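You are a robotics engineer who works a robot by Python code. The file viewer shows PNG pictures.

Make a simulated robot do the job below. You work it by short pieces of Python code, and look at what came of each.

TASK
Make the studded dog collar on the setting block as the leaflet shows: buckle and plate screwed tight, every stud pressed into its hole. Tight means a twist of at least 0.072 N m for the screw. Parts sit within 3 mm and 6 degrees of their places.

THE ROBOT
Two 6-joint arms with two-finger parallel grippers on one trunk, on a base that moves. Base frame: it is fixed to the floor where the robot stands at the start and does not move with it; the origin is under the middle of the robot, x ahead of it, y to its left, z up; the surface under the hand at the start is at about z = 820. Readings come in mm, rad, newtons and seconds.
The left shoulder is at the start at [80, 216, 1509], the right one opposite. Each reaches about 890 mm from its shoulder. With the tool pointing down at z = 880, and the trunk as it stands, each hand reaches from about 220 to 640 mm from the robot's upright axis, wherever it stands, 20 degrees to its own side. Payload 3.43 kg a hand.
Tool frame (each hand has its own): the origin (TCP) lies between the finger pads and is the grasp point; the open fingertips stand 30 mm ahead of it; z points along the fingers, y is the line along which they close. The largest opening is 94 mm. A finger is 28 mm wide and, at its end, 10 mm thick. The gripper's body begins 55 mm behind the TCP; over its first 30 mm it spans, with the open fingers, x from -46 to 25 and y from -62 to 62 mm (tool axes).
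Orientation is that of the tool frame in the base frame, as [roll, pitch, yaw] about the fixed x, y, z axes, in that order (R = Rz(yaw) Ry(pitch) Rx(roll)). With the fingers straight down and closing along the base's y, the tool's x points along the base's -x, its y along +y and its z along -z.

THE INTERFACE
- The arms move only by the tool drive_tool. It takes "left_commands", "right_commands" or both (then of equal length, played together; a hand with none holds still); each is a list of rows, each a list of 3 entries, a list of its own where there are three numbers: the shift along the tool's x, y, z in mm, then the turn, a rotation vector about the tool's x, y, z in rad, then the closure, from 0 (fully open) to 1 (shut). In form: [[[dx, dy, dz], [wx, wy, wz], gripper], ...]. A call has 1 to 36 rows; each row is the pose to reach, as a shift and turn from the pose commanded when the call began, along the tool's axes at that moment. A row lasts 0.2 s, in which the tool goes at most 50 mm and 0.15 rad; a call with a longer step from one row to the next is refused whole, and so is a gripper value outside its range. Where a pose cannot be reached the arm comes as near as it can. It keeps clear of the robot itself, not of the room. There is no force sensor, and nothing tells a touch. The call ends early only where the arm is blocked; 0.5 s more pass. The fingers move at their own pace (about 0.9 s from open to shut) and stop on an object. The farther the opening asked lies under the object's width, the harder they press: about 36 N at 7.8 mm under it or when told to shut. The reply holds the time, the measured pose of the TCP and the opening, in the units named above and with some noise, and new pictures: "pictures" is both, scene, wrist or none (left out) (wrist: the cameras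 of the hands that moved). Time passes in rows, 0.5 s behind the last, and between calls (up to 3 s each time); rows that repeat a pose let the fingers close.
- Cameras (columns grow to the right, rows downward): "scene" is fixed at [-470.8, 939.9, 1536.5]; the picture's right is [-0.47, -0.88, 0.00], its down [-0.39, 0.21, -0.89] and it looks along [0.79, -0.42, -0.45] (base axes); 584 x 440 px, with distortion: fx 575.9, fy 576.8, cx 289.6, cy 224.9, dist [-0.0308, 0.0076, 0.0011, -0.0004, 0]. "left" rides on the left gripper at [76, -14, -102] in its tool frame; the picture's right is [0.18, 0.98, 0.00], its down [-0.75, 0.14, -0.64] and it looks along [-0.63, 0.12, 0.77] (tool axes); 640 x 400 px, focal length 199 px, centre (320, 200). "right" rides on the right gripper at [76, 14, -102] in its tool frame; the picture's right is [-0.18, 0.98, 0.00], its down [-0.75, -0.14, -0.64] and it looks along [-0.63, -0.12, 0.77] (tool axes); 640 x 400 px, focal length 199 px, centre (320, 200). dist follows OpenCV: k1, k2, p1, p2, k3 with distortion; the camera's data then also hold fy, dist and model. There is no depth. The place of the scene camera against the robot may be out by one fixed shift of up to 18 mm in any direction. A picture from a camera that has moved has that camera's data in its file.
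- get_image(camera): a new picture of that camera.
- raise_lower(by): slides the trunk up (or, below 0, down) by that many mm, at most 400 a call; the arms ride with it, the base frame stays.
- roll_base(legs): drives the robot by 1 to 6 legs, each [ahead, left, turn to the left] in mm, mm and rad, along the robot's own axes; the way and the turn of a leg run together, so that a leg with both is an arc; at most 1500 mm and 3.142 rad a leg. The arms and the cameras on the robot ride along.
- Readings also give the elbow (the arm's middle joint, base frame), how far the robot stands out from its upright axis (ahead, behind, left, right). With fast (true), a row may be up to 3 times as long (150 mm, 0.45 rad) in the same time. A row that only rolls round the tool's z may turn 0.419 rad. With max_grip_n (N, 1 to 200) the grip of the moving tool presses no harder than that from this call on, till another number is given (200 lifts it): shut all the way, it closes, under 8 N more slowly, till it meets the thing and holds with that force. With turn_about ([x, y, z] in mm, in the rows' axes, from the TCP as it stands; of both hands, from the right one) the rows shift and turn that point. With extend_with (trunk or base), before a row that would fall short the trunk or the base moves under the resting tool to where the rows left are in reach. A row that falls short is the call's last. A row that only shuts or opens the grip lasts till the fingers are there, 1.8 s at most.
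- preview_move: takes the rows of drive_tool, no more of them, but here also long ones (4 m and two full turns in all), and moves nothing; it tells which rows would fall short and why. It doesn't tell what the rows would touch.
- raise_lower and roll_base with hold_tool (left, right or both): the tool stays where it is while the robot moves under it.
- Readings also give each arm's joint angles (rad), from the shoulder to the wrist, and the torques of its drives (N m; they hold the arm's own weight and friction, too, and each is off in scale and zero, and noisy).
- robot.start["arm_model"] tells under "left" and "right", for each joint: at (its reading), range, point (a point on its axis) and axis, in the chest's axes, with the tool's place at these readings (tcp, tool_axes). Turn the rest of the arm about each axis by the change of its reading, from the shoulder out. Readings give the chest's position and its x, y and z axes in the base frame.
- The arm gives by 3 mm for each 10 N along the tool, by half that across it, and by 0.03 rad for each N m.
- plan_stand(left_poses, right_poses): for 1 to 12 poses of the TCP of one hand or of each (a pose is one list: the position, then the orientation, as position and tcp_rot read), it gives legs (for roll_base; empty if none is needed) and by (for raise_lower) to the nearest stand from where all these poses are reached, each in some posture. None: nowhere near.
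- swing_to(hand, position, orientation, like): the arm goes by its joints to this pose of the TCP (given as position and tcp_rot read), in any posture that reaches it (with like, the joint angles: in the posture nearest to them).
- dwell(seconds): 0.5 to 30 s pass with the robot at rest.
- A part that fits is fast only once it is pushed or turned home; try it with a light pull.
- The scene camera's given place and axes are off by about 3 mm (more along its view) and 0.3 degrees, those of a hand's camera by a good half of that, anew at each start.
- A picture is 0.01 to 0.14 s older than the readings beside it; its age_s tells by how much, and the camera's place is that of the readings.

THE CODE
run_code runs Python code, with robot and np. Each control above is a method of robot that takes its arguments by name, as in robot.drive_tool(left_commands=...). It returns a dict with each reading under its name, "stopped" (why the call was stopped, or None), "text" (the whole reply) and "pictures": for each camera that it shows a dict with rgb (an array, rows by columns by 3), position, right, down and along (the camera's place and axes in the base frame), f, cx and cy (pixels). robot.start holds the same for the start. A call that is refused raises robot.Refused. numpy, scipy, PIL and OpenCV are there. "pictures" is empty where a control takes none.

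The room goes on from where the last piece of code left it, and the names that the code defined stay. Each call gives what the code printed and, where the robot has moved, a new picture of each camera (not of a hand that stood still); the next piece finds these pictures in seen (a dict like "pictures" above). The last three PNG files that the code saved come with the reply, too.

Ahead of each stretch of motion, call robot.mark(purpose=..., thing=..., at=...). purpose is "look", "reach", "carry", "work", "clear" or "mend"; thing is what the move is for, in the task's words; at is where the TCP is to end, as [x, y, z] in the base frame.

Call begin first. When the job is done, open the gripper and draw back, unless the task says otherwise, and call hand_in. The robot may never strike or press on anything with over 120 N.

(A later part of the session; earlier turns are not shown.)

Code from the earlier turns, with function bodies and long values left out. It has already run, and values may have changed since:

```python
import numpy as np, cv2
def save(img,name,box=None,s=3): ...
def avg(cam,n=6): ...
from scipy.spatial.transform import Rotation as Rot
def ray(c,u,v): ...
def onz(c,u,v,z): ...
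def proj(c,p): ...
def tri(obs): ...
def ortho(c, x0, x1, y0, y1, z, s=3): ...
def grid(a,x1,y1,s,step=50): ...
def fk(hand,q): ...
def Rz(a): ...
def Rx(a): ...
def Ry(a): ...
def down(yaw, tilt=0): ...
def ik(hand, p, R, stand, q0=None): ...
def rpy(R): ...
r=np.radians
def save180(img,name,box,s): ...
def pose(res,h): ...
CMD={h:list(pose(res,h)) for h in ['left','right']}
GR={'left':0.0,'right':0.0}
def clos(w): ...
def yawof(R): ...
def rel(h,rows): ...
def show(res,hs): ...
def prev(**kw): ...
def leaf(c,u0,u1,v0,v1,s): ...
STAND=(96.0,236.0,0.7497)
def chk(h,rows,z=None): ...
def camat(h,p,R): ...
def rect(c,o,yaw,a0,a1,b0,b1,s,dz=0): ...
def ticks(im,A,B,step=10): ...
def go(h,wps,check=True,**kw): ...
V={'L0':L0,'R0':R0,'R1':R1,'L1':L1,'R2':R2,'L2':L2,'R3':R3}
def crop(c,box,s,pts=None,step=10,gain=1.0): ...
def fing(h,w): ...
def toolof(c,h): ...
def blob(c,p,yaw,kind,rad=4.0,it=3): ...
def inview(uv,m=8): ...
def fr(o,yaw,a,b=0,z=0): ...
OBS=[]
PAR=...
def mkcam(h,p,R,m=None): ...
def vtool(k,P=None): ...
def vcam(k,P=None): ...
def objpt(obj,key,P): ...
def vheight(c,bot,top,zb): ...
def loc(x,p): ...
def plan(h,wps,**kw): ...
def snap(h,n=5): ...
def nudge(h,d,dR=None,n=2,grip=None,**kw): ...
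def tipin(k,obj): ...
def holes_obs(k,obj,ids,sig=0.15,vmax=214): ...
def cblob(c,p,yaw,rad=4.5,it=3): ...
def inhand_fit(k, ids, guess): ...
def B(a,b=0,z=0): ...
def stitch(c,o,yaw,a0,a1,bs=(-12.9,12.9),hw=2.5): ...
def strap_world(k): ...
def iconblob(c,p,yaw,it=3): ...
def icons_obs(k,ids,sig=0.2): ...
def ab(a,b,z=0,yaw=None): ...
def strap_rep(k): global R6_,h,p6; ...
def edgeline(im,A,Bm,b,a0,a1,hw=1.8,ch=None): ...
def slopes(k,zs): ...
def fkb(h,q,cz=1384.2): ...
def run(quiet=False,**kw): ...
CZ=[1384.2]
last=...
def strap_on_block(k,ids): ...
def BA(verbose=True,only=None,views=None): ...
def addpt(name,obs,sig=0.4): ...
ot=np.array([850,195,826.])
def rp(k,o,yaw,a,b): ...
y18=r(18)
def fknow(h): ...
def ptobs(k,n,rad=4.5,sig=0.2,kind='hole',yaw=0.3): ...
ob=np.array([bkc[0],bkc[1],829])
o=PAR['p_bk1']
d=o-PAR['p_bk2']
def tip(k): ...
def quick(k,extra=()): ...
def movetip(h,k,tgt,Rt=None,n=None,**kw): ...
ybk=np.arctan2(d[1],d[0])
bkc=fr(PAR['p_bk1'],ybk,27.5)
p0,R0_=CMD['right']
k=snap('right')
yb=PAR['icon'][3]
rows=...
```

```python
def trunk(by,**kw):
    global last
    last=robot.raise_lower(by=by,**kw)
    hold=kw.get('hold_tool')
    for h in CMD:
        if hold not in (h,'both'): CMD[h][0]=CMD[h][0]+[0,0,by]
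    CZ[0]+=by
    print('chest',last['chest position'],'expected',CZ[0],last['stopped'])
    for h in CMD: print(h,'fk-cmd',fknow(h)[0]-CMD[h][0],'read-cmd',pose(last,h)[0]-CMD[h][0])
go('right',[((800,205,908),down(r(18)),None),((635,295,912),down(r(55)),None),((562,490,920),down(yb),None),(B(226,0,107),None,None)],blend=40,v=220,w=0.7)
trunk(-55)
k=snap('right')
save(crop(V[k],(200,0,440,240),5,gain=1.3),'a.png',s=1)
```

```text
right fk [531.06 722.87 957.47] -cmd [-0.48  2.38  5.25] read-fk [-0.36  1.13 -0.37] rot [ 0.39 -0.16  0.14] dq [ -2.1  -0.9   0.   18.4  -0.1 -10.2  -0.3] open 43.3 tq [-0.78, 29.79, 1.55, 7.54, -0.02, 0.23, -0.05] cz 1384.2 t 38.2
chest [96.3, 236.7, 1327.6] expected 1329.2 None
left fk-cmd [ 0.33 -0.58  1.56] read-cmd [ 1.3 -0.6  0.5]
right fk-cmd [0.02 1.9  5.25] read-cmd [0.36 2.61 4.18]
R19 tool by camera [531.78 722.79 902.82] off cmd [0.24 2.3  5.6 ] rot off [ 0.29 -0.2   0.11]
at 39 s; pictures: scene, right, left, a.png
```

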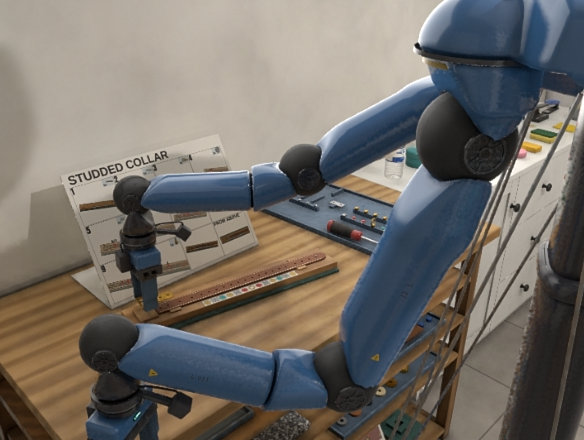

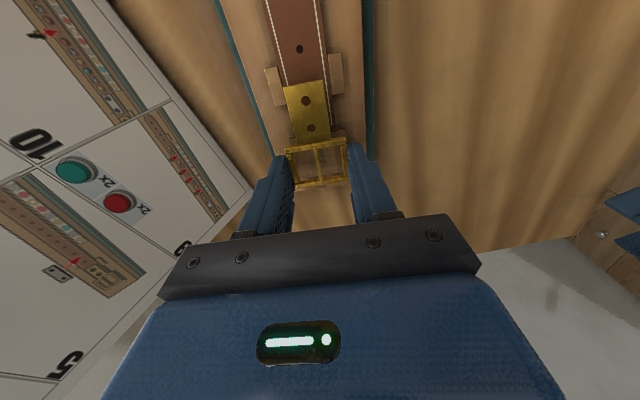

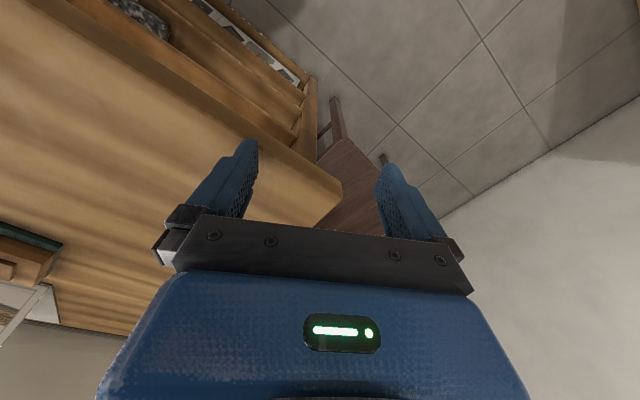

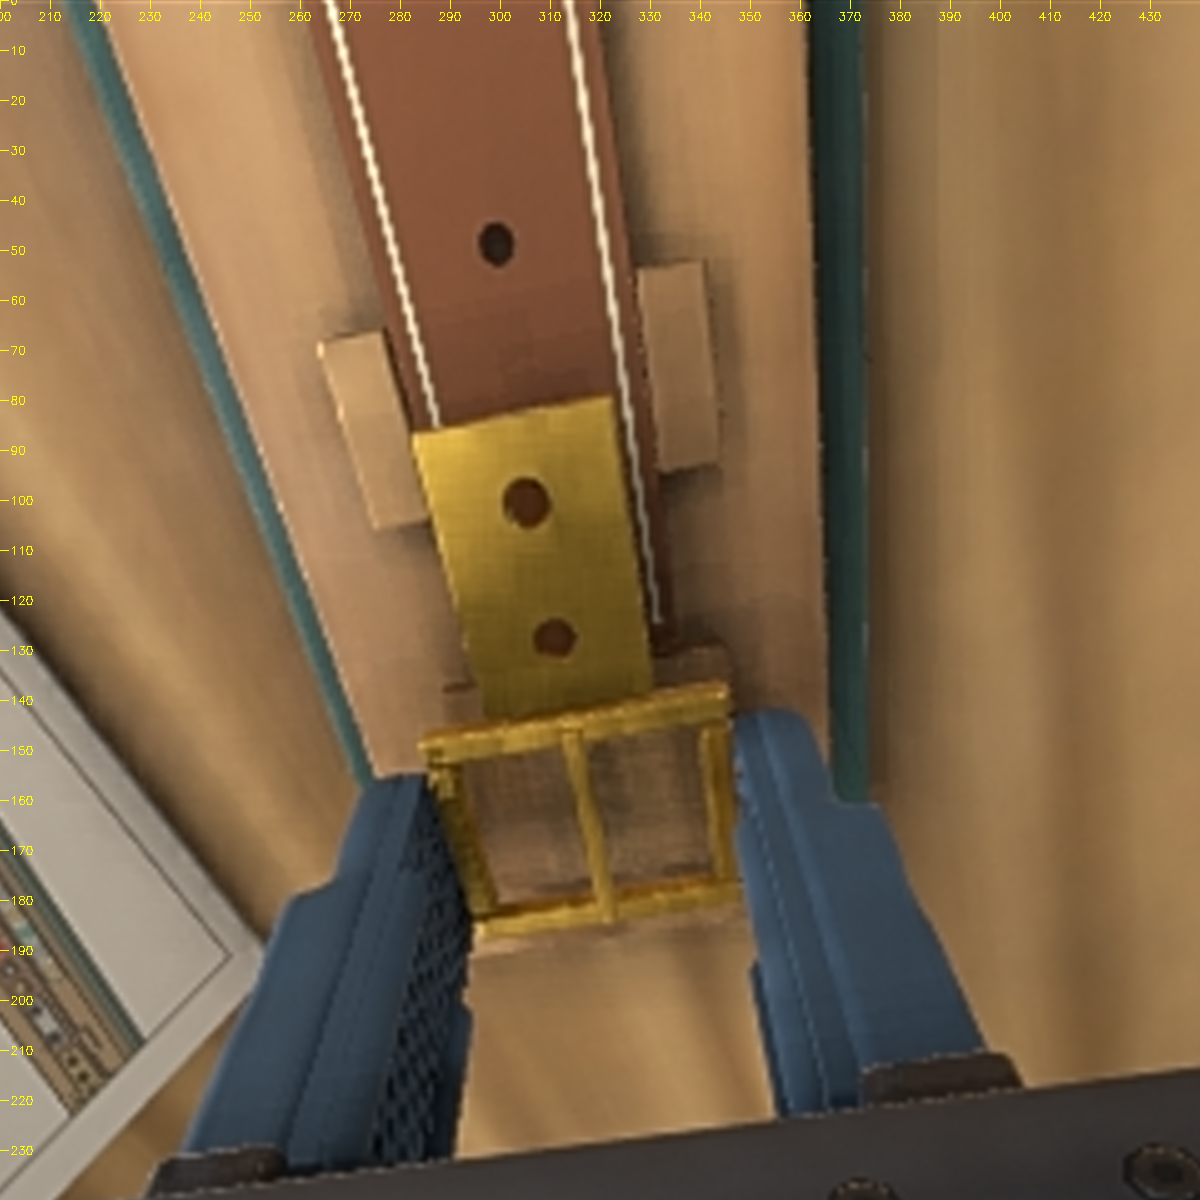

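```python
ZS=5.0
# buckle holes in the tool frame
def intool(k,p): t,R=vtool(k); return R.T@(np.array(p)-t)
c0=mkcam('right',np.zeros(3),down(0)); c0['rgb']=V['R18']['rgb']
zt=intool('R17',PAR['p_bk1'])[2]; print('tab top in tool z',zt,intool('R17',PAR['p_bk2']))
BKH=[down(0).T@cblob(c0,down(0)@intool('R17',PAR['p_'+n]),0.,rad=5)[1] for n in ['bk1','bk2']]; print(BKH)
def strapfix(k,a0,a1):
    """height, side and bearing of the strap from its stitch lines; returns the frame (x,y,z,yaw) in this view's world"""
    c=vcam(k); x=np.r_[B(0,0,ZS),PAR['icon'][3]]; am=(a0+a1)/2
    for it in range(3):
        st=stitch(c,x[:3],x[3],a0,a1,bs=(-13,13),hw=2.8); mid=st[:,0]*am+st[:,1]
        H=c['position'][2]-x[2]; x[2]=c['position'][2]-H*25.97/(mid[1]-mid[0])
        if it:
            pm=fr(x[:3],x[3],am,mid.mean()+0.1); x[3]-=st[:,0].mean(); x[:3]=fr(pm,x[3],-am)
    return x
def rep_buckle(k):
    x=strapfix(k,145,176); c=vcam(k)
    uv,p=blob(c,fr(x[:3],x[3],158),x[3],'hole',5); t,R=vtool(k)
    print('strap z %.2f yaw %.2f'%(x[2],np.degrees(x[3])),'p1',loc(x,p),'tab holes',[loc(x,t+R@b) for b in BKH]); return x
x=rep_buckle('R19')
save(ticks(*rect(vcam('R19'),x[:3],x[3],140,260,-45,45,9)[:3]),'a.png',s=1)
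h=PAR['hole']; ims=[ticks(*rect(vcam(k),h[:3],h[3],90,230,-22,22,8)[:3]) for k in ['R0','L0','R3','R1']]
save(np.vstack(ims),'b.png',s=1)
save(leaf(vcam('R19'),0,212,0,190,6),'c.png',s=1)
```

```text
tab top in tool z 28.42411550593555 [45.64 -0.22 28.14]
[array([29.23,  0.22, 28.42]), array([46.02,  0.45, 28.14])]
strap z 850.30 yaw 95.15 p1 [158.39   0.01  -0.  ] tab holes [array([199.17,   0.31,  23.96]), array([182.37,   0.13,  24.16])]
at 39 s; pictures: a.png, b.png, c.png
```

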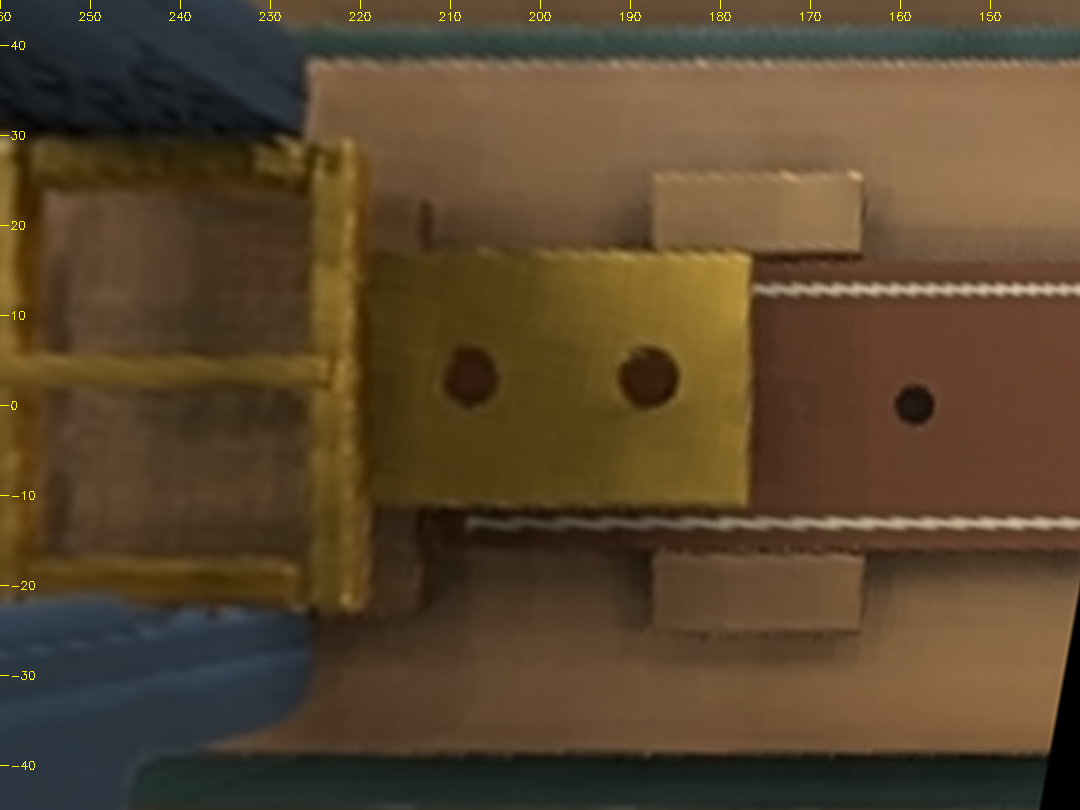

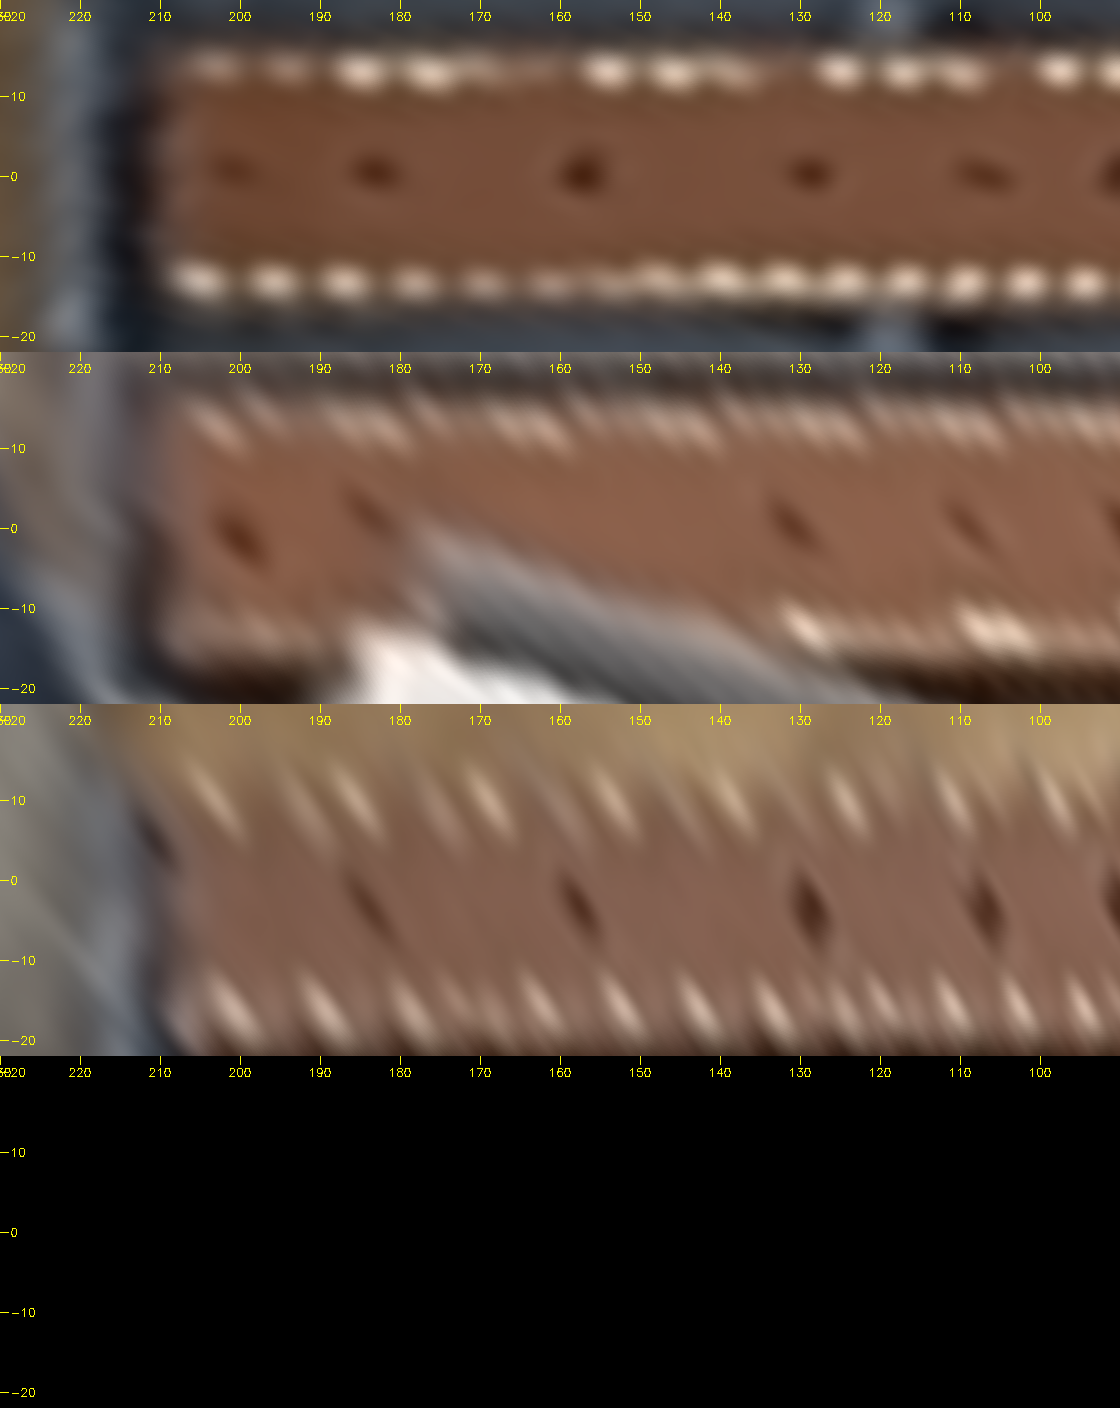

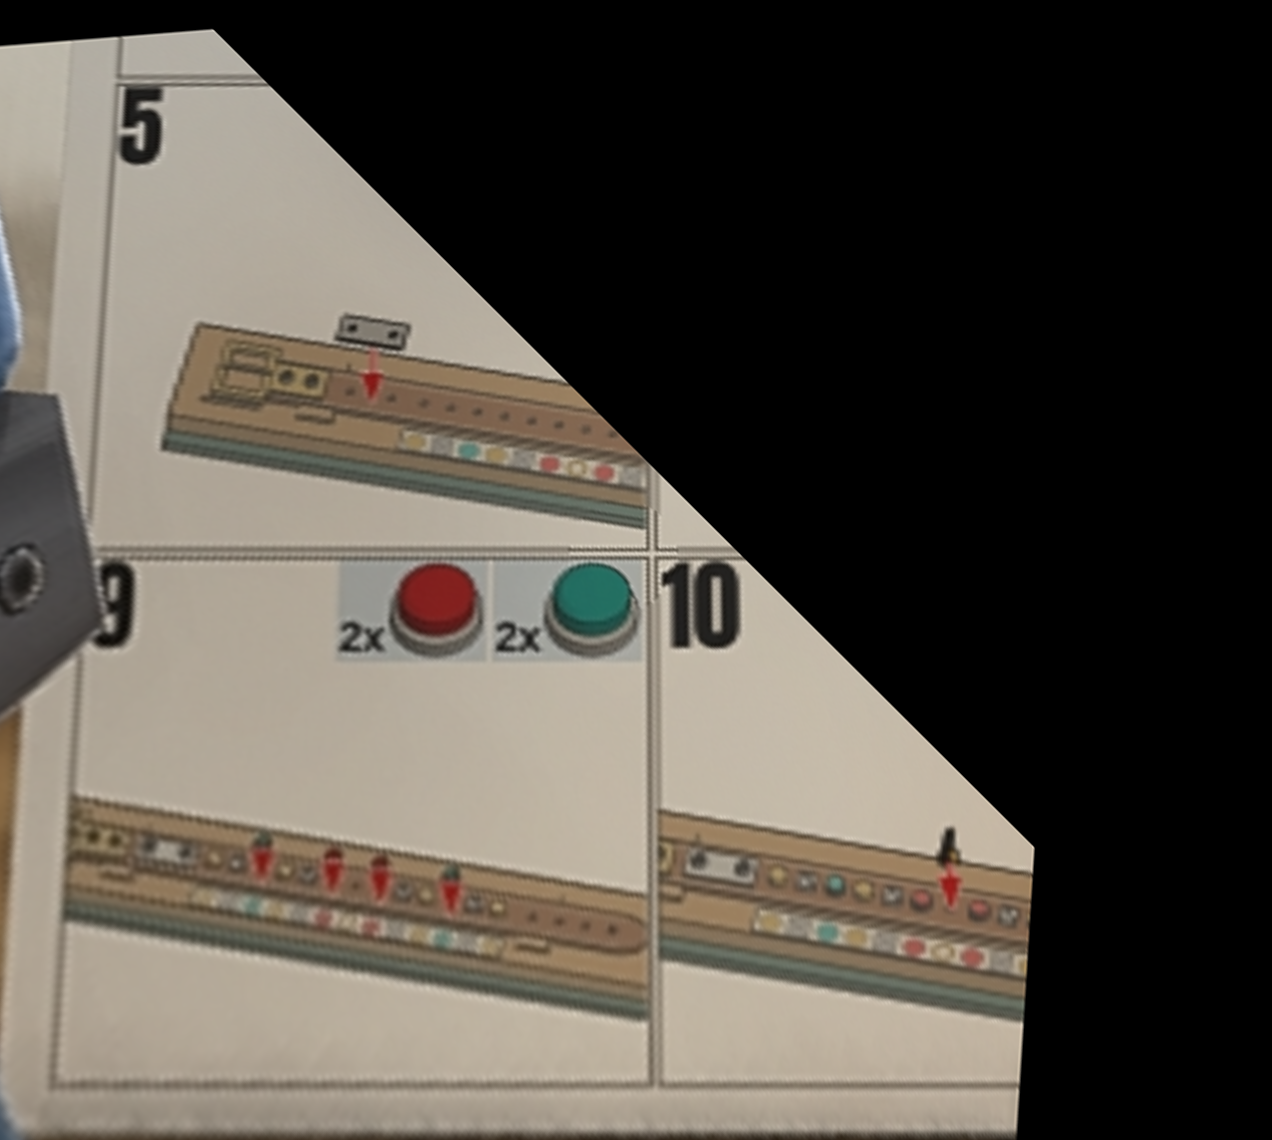

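```python
def smooth(h,d,rv=None,n=None,grip=None,**kw):
    d=np.array(d,float); rv=np.zeros(3) if rv is None else np.array(rv,float)
    if n is None: n=int(np.clip(np.ceil(np.linalg.norm(d)/6),1,6))
    p0,R0_=CMD[h]; s=[(1-np.cos(np.pi*(i+1)/n))/2 for i in range(n)]
    return run(**{h:[(p0+d*x,Rot.from_rotvec(rv*x).as_matrix()@R0_,GR[h] if grip is None else grip) for x in s]},**kw)
smooth('right',ab(2.1,-0.2,-18.5))
k=snap('right'); x=rep_buckle(k)
save(ticks(*rect(vcam(k),x[:3],x[3],150,220,-22,22,18)[:3],5),'a.png',s=1)
```

```text
right fk [530.65 725.32 884.97] -cmd [-0.49  2.76  6.26] read-fk [ 0.55  0.58 -2.47] rot [ 0.39 -0.16  0.19] dq [ -2.3  -6.1   0.   32.5  -0.1 -19.2  -1. ] open 43.3 tq [-1.02, 30.48, 1.3, 7.74, -0.06, 0.08, -0.06] cz 1327.6 t 40.4
R20 tool by camera [532.03 725.35 883.62] off cmd [0.88 2.79 4.9 ] rot off [ 0.22 -0.19  0.06]
strap z 849.56 yaw 95.14 p1 [158.76   0.03  -0.  ] tab holes [array([201.66,  -0.03,   5.54]), array([184.87,  -0.22,   5.76])]
at 40 s; pictures: scene, right, a.png
```

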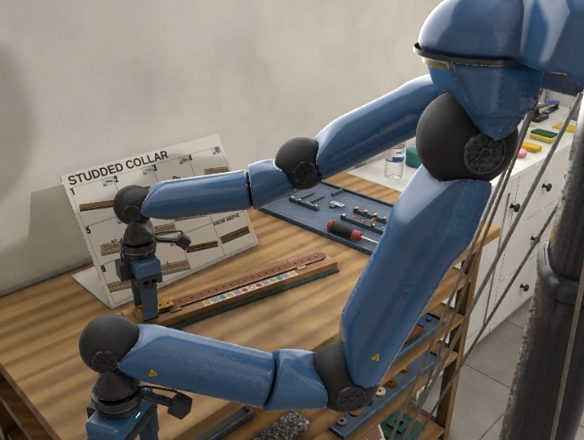

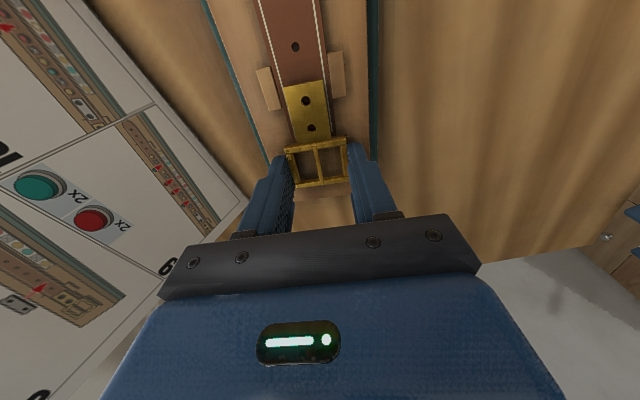

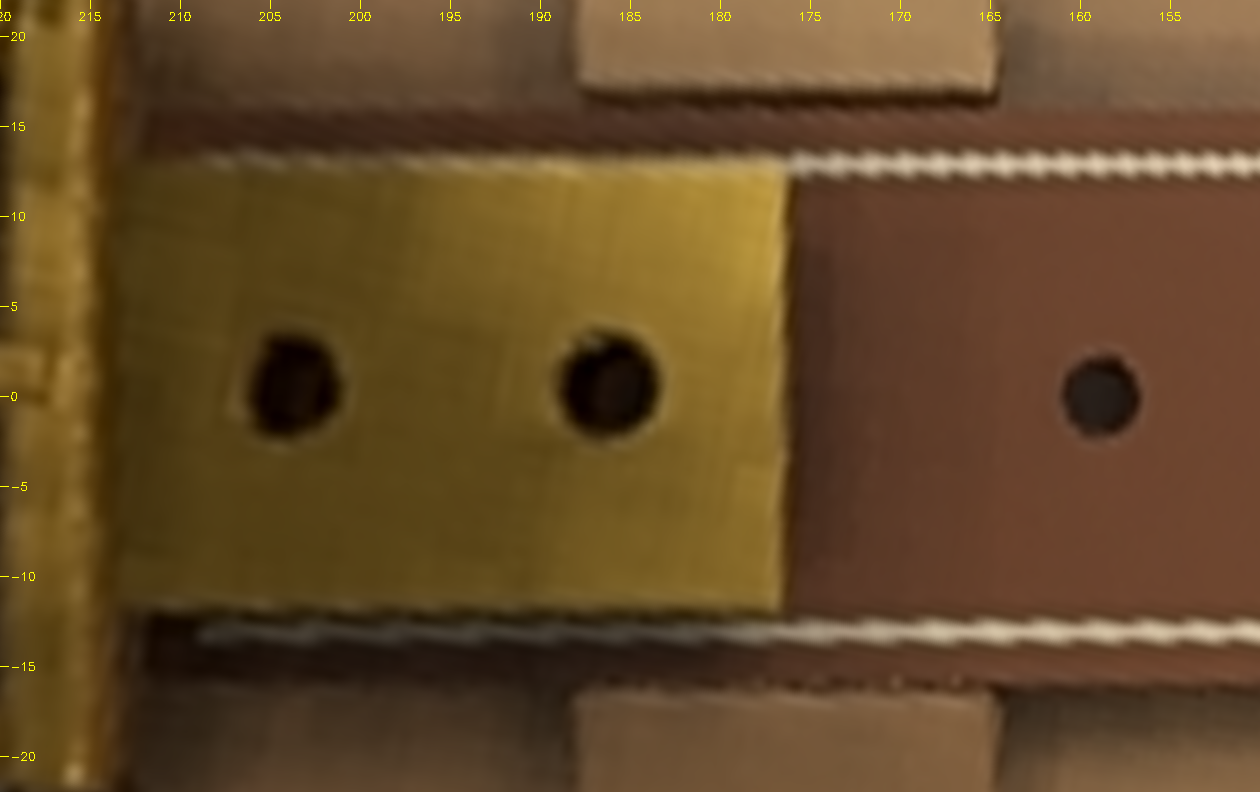

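```python
c=vcam('R20'); c['rgb']=avg('right',24)['rgb']
im,A,Bm,_=rect(c,x[:3],x[3],152,212,-7,7,24)
im2=(im*5).clip(0,255)
d=im[...,0]-im[...,2]; im3=np.repeat(((d-5)*10).clip(0,255)[...,None],3,2)
save(np.vstack([ticks(im2,A,Bm,2),ticks(im3,A,Bm,2)]),'a.png',s=1)
print(c['rgb'][95:107,300:312,0].round().astype(int)); print(c['rgb'][95:107,300:312,2].round().astype(int))
```

```text
[[138 139 140 135 124 123 129 129 121 112 113 115]
 [141 142 125  89  62  46  57  71 118 114 111 112]
 [143 131  78  34  21  16  18  23  60 103 111 107]
 [145  96  47  23  22  21  20  19  24  66 110 104]
 [134  68  21  24  27  23  23  23  22  43 101 105]
 [125  57  11  20  28  29  27  28  27  33  75 101]
 [127  61  22   9  23  28  28  28  22  32  67 102]
 [131  75  63  19   8  14  16  16  14  29  74 101]
 [132  93  87  32   7   9  12  11  17  46  92  93]
 [130 118  91  64  31  18  19  23  52  81 102  94]
 [124 124 115 117  75  63  66  70 100 118 103  93]
 [119 122 121 121 113  98  99 110 114 111 100  94]]
[[41 44 51 54 49 50 56 54 43 32 33 34]
 [45 54 50 29 12  1 10 17 55 42 34 32]
 [51 53 21  0  0  0  0  0 15 44 40 30]
 [58 29  4  0  4  6  7  0  0 19 46 31]
 [54 11  0  2  8  7  8  6  0  5 45 36]
 [48  5  0  0  8  9  8  9  4  1 25 35]
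 [51 10  0  0  5  9  8  9  1  1 19 38]
 [52 18 28  0  0  0  0  0  0  0 23 36]
 [49 27 39  0  0  0  0  0  0  3 34 27]
 [45 42 28 15  0  0  0  0  7 24 37 25]
 [37 42 40 51 18 13 17 16 38 49 33 24]
 [33 37 40 44 42 32 33 41 42 37 28 25]]
at 40 s; pictures: a.png
```

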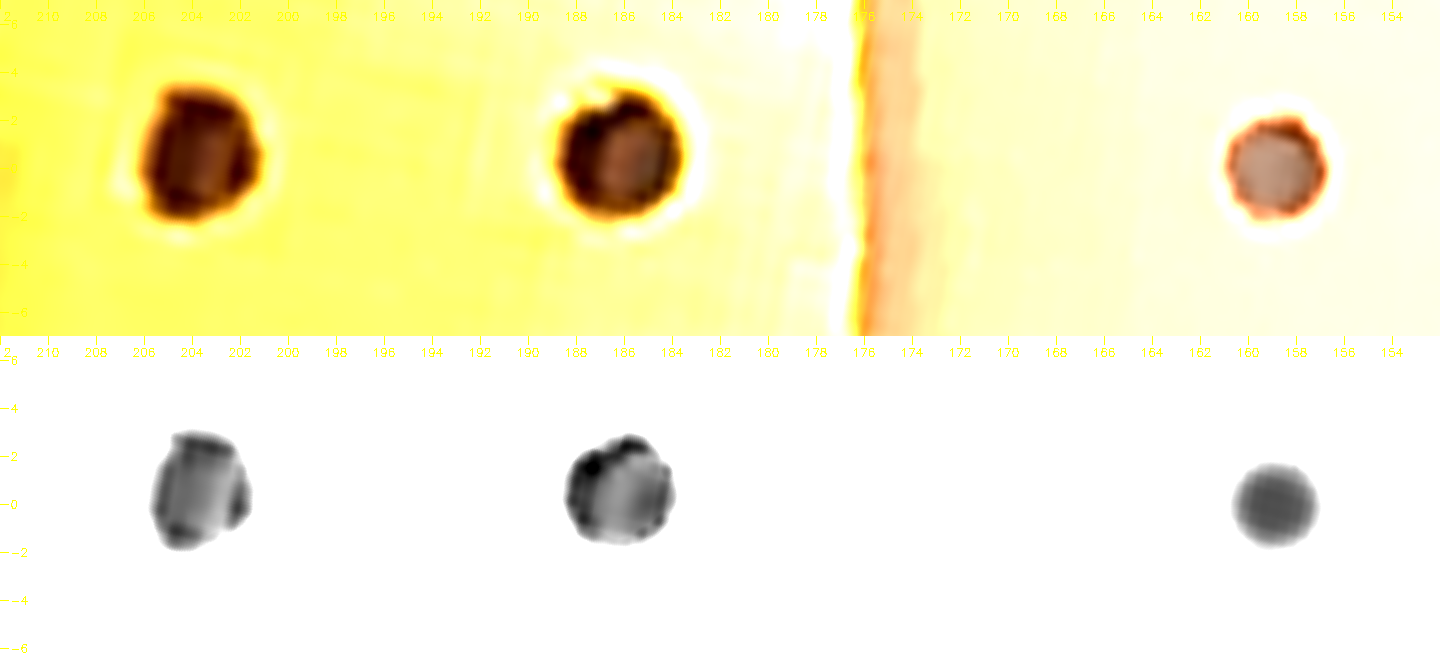

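```python
smooth('right',ab(0,0.1,-3.9),n=2)
k=snap('right'); x=rep_buckle(k)
save(ticks(*rect(vcam(k),x[:3],x[3],150,255,-30,30,13)[:3],5),'a.png',s=1)
```

```text
right fk [530.49 724.9  880.14] -cmd [-0.76  2.33  5.32] read-fk [ 0.51  1.5  -0.54] rot [ 0.28 -0.12  0.08] dq [ -2.5  -7.5   0.   32.5  -0.1 -19.8   1.1] open 43.3 tq [-0.88, 31.26, 0.97, 7.25, -0.08, 0.27, -0.05] cz 1327.6 t 41.1
R21 tool by camera [530.61 726.2  880.19] off cmd [-0.64  3.63  5.38] rot off [ 0.35 -0.12  0.14]
strap z 849.82 yaw 95.18 p1 [159.64   0.03  -0.  ] tab holes [array([202.71,   0.01,   1.78]), array([185.92,  -0.18,   1.96])]
at 41 s; pictures: scene, right, a.png
```

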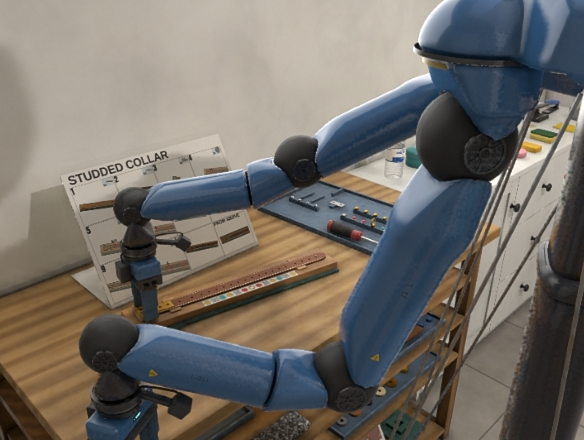

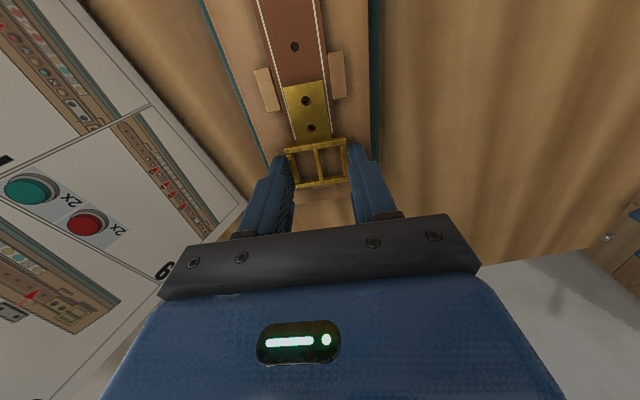

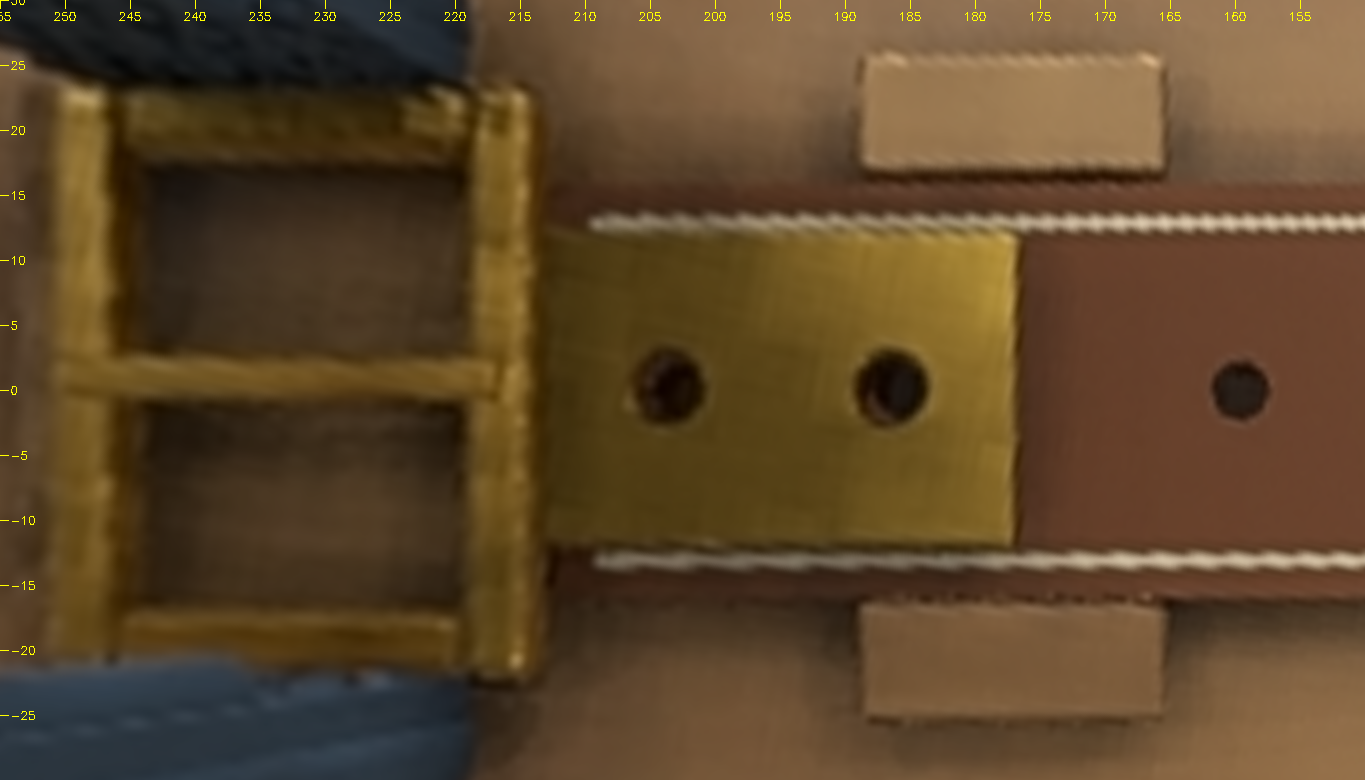

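```python
def shoulder(h):
    return Rz(STAND[2])@np.array([79.6,215.6 if h=='left' else -215.7,0])+[STAND[0],STAND[1],CZ[0]]
def lean_(h,p,R,t):
    u=p-shoulder(h); u[2]=0; u/=np.linalg.norm(u); ax=np.cross(u,[0,0,1]); return Rot.from_rotvec(ax*t).as_matrix()@R
def relax(h,rows,lim=1.965):
    """lean the tool outwards where the wrist would reach its stop"""
    need=[]; q=np.array(last[h+'_joint angles'])
    for p,R,g in rows:
        t=0.
        while t<0.7:
            qq,e,_=ik(h,p,lean_(h,p,R,t),STAND+(CZ[0],),q)
            if abs(qq[5])<lim: break
            t+=0.02+e/400
        q=qq; need.append(t)
    need=np.array(need)
    if need.max()==0: return rows
    n=len(rows); idx=np.arange(n); env=np.array([max(need[j]-0.07*abs(i-j) for j in range(n)) for i in range(n)]).clip(0)
    sm=np.maximum(env,np.convolve(np.r_[0,env,0],[.25,.5,.25],'valid')); sm[-1]=need[-1]
    print('lean',np.degrees(sm).round().astype(int).tolist())
    return [(p,lean_(h,p,R,t),g) for (p,R,g),t in zip(rows,sm)]
def go(h,wps,check=True,pre=(),**kw):
    ex={k:kw.pop(k) for k in ['pictures','max_grip_n','quiet'] if k in kw}
    rows=list(pre)+relax(h,plan(h,wps,**kw))
    if check:
        pv=robot.preview_move(**{h+'_commands':rel(h,rows[:36])})['text']
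        if 'every row' not in pv: raise RuntimeError(pv)
    return run(**{h:rows},**ex)
def grip(h,w,**kw):
    return run(**{h:[(CMD[h][0],CMD[h][1],clos(w))]},**kw)
robot.mark(purpose='clear',thing='buckle',at=list(CMD['right'][0]+ab(-25,0,25)))
p0,R0_=CMD['right']; GR['right']=clos(53)
go('right',[(p0+[0,0,12],None,None),(p0+ab(-22,0,26),None,None)],pre=[(p0,R0_,clos(53))],v=70,blend=8)
k=snap('right'); x=strapfix(k,125,200)
save(ticks(*rect(vcam(k),x[:3],x[3],120,255,-30,30,11)[:3],5),'a.png',s=1)
c=vcam(k)
print([loc(x,blob(c,fr(x[:3],x[3],a,0,z),x[3],'hole',5)[1]) for a,z in [(130,0),(158,0),(184.5,2),(201.5,2)]])
```

```text
right fk [533.11 702.67 907.39] -cmd [-0.13  2.01  6.58] read-fk [-0.21  0.73 -0.89] rot [ 0.33 -0.14  0.08] dq [ -1.5   2.    0.   16.7  -0.1 -12.5   0.1] open 53.4 tq [-0.86, 29.35, 1.55, 6.96, -0.11, 0.25, 0.03] cz 1327.6 t 43.1
R22 tool by camera [533.76 703.04 906.65] off cmd [0.53 2.37 5.84] rot off [ 0.32 -0.15  0.06]
[array([130.9 ,  -0.03,  -0.  ]), array([158.92,   0.07,  -0.  ]), array([185.71,   0.28,   2.  ]), array([202.57,   0.51,   2.  ])]
at 43 s; pictures: scene, right, a.png
```

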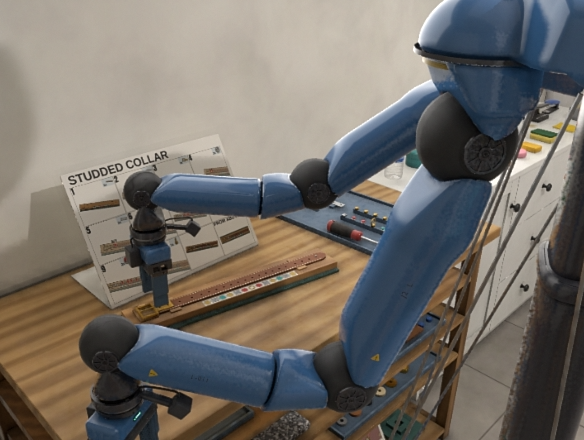

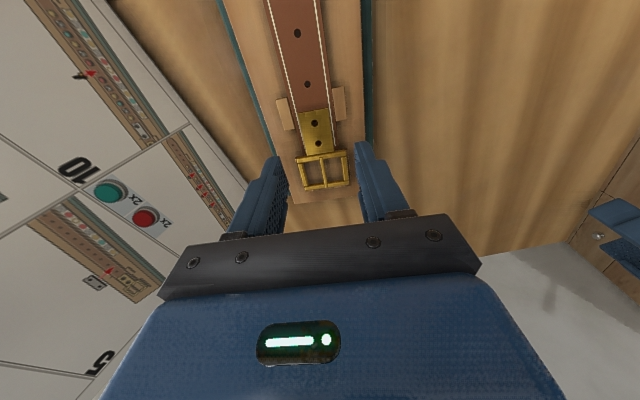

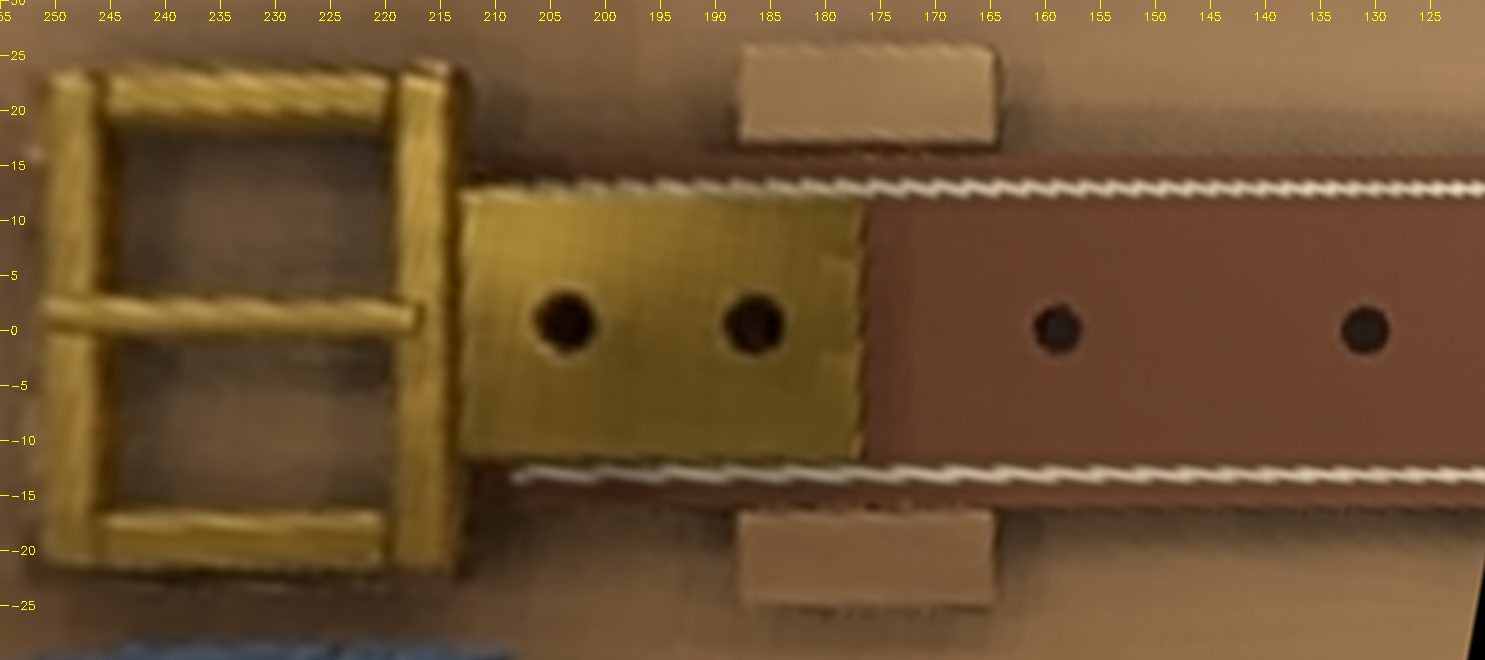

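```python
ytr=r(19.8); sc=PAR['p_sc1'].copy()
XO=4.5
def to_tray(tgt,yaw,w,z_mid=908):
    p0=CMD['right'][0]; a=loc(PAR['icon'],p0)[0]
    wps=[]
    if p0[2]<897: wps.append((np.r_[p0[:2],903],None,clos(w)))
    if a>20: wps.append(((568,490,z_mid),None,clos(w)))
    wps+=[((640,300,z_mid),down(r(58)),clos(w))]
    if tgt[0]>800: wps.append(((775,185,z_mid),down(yaw+r(5)),None))
    wps.append((tgt,down(yaw),None))
    return wps
tg=fr(sc,ytr,-XO,0,12+30)
robot.mark(purpose='reach',thing='screw for the buckle',at=list(tg-[0,0,15]))
go('right',to_tray(tg-[0,1.5,2],ytr,20),blend=40,v=230,w=0.7)
k=snap('right')
save(crop(V[k],(220,60,420,230),7),'a.png',s=1)
```

```text
lean [0, 0, 0, 2, 5, 8, 9, 10, 10, 11, 10, 10, 9, 8, 5, 2, 0, 0]
right fk [831.87 141.61 885.38] -cmd [-2.04  1.3   2.78] read-fk [-0.47  0.19 -1.48] rot [ 0.67  0.06 -0.2 ] dq [  2.   -4.2   0.   15.8  12.2 -12.5   5. ] open 20.1 tq [-1.24, 23.88, 1.59, 7.25, -0.14, 0.17, -0.07] cz 1327.6 t 47.2
R23 tool by camera [830.52 142.2  884.96] off cmd [-3.39  1.89  2.36] rot off [ 0.56  0.2  -0.13]
at 47 s; pictures: scene, right, a.png
```

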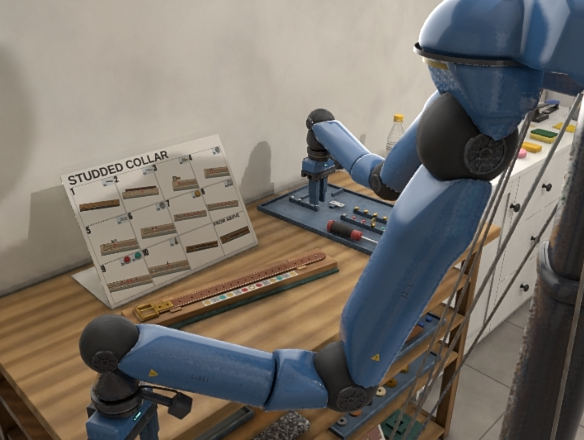

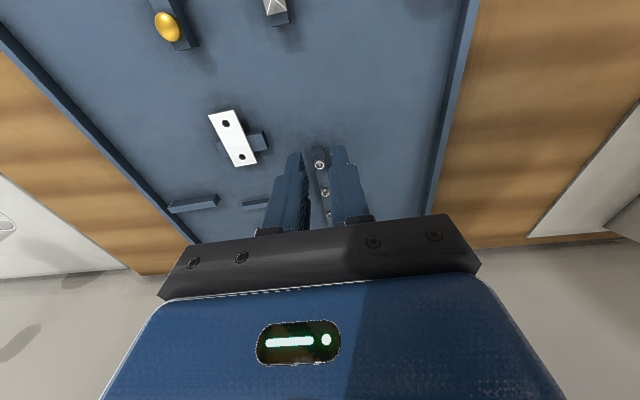

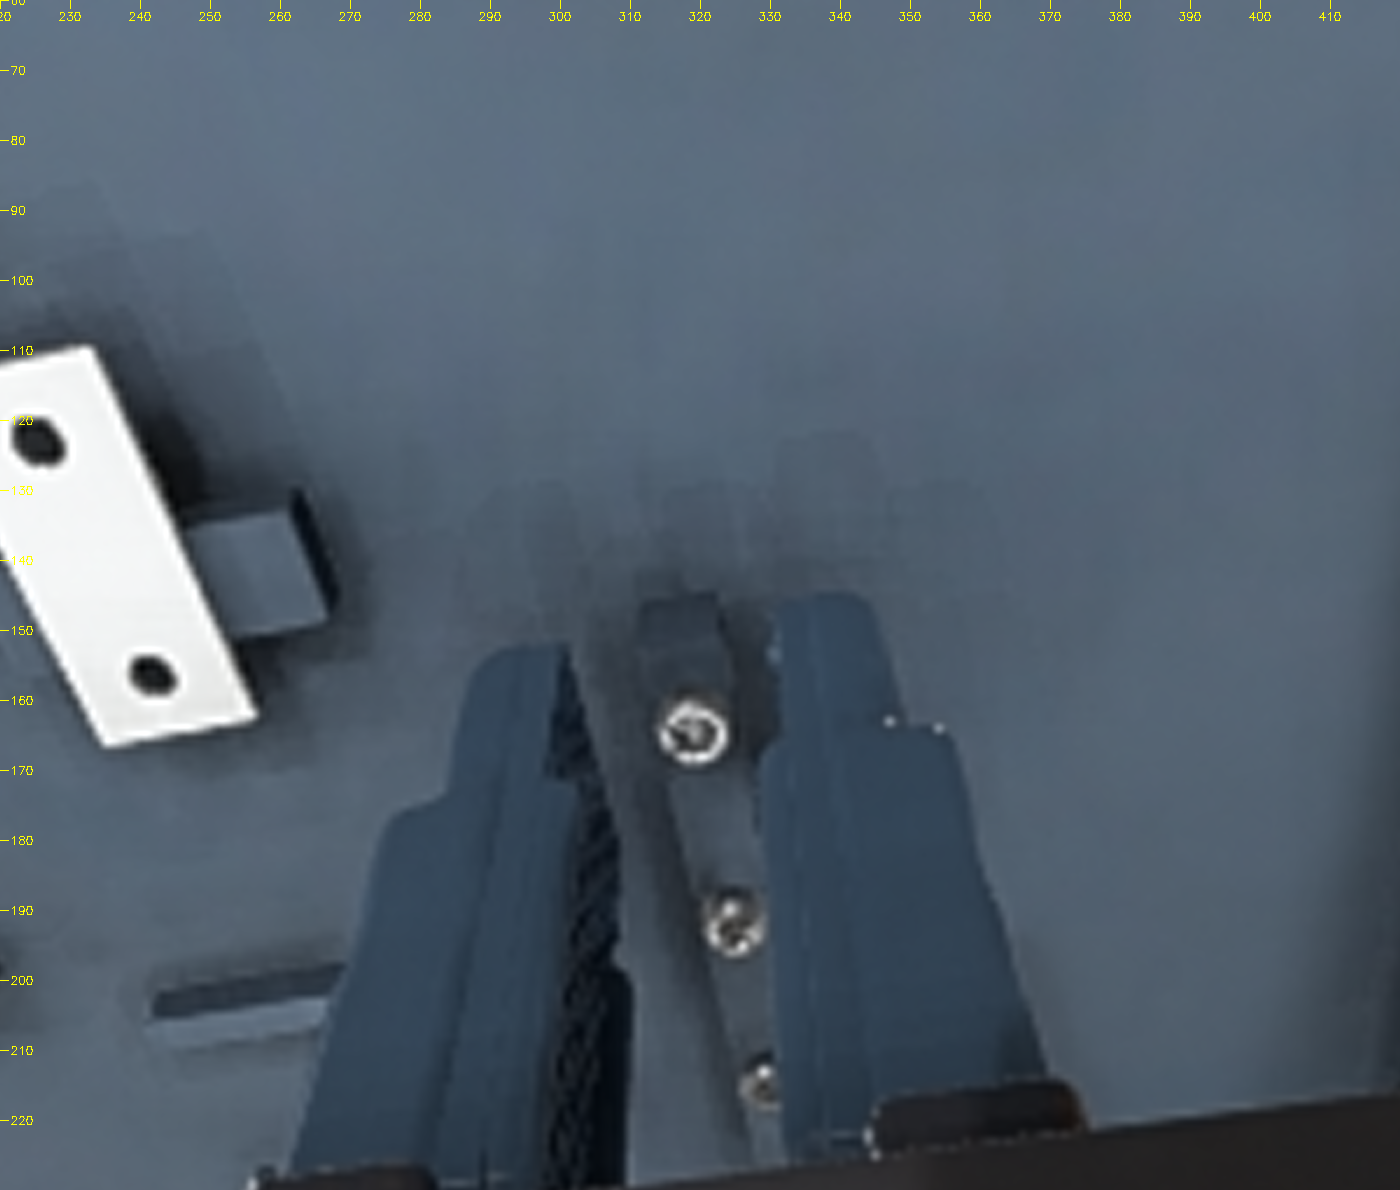

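```python
from scipy.ndimage import map_coordinates
from scipy.optimize import minimize
def ringfit(c,p,r0=3.5,yaw=0.3,bright=True):
    im,A,Bm,Pw=rect(c,p,yaw,-8,8,-8,8,10); g=cv2.GaussianBlur(np.minimum(im.mean(2),200),(0,0),2); th=np.linspace(0,2*np.pi,60,endpoint=False)
    def f(x): 
        v=map_coordinates(g,[(8-x[1]-x[2]*np.sin(th))*10,(8-x[0]-x[2]*np.cos(th))*10],order=1); return -np.mean(np.sqrt(np.maximum(v,1)))
    best=min(((f((a,b,r0)),a,b) for a in np.arange(-3,3.1,.5) for b in np.arange(-3,3.1,.5)))
    s=minimize(f,[best[1],best[2],r0],method='Nelder-Mead',options=dict(initial_simplex=np.array([best[1],best[2],r0])+np.vstack([np.zeros(3),np.eye(3)*.3])))
    q=fr(p,yaw,s.x[0],s.x[1]); return proj(c,q),q,s.x[2]
OBS[:]=[o for o in OBS if not (o[1]=='pt' and o[2] in('sc1','sc2') and o[0] in ('R16',))]
PAR['p_sc2'][2]=PAR['p_sc1'][2]
for k in ['R16','R17','R18','R23']:
    if k in('R18','R23'):
        ptobs(k,'pl1',5,0.3); ptobs(k,'pl2',5,0.3)
    for n in ['sc1','sc2']:
        uv,q,rr=ringfit(vcam(k),PAR['p_'+n]); print(k,n,q,round(rr,2)); OBS.append((k,'pt',n,uv,0.2))
BA(1)
ims=[ticks(*rect(vcam(k),PAR['p_sc1'],ytr,-15,15,-15,15,16)[:3],5) for k in ['R16','R17','R23','R5','R1','R4']]
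save(np.vstack([np.hstack(ims[:3]),np.hstack(ims[3:])]),'a.png',s=1)
for k in ['R16','R17','R23','R5','R1','R4']: print(k,loc(np.r_[PAR['p_sc1'],ytr],vcam(k)['position']))
```

```text
R16 sc1 [838.23 143.   842.6 ] 3.28
R16 sc2 [866.63 153.24 842.6 ] 3.26
R17 sc1 [838.31 142.93 842.6 ] 3.28
R17 sc2 [866.75 153.18 842.6 ] 3.28
R18 sc1 [839.19 143.26 842.6 ] 3.25
R18 sc2 [867.8  153.55 842.6 ] 3.25
R23 sc1 [837.66 143.91 842.6 ] 3.22
R23 sc2 [865.96 153.9  842.6 ] 3.04
m_right [-0.84  0.33 -0.44 -0.08 -0.08 -0.19] +- [0.41 0.22 0.53 0.07 0.08 0.06]
m_left [ 1.93 -0.44 -2.98  0.06  0.08  0.17] +- [0.51 0.37 0.76 0.1  0.13 0.08]
icon [523.23 492.84 845.21  95.2 ] +- [0.29 0.37 0.47 0.07]
hole [790.78 -16.8  843.82  19.81] +- [0.47 0.33 0.6  0.07]
pitch [17.9] +- [0.04]
fing [13.83  0.46 28.13] +- [0.13 0.2  0.75]
p_bk1 [859.74 202.47 828.74] +- [0.48 0.37 0.71]
p_bk2 [843.09 198.74 828.82] +- [0.46 0.36 0.7 ]
p_bkA [896.66 232.71 830.6 ] +- [0.76 0.72 0.84]
p_bkB [866.8  224.88 830.56] +- [0.69 0.68 0.82]
p_bkC [876.   185.71 830.13] +- [0.77 0.65 0.89]
p_bkP [884.04 208.14 833.23] +- [1.11 1.   1.17]
p_sc1 [838.28 143.44 842.88] +- [0.45 0.35 0.66]
p_pl2 [817.44  69.71 836.74] +- [0.45 0.35 0.65]
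p_pl1 [843.8   79.18 836.66] +- [0.46 0.36 0.66]
p_sc2 [866.73 153.56 842.7 ] +- [0.52 0.39 0.78]
p_rk [827.16 144.96 827.05] +- [0.55 0.7  1.24]
p_rkt [827.18 145.06 839.41] +- [0.52 0.48 0.86]
{'L0': 0.19, 'R0': 0.18, 'R1': 0.31, 'R10': 0.06, 'R11': 0.08, 'R12': 0.06, 'R13': 0.13, 'R14': 0.09, 'R15': 0.09, 'R16': 0.11, 'R17': 0.11, 'R18': 0.07, 'R2': 0.09, 'R23': 0.11, 'R3': 0.16, 'R4': 0.18, 'R5': 0.15, 'R6': 0.13, 'R7': 0.22, 'R8': 0.08, 'R9': 0.07} fingers 0.26
R16 [ -7.19 -69.69 145.89]
R17 [ -5.25 -68.17 116.72]
R23 [-82.18 -14.31 145.01]
R5 [-178.9   118.41  125.93]
R1 [-134.99 -519.47  427.49]
R4 [-171.78  123.07  177.22]
at 47 s; pictures: a.png
```

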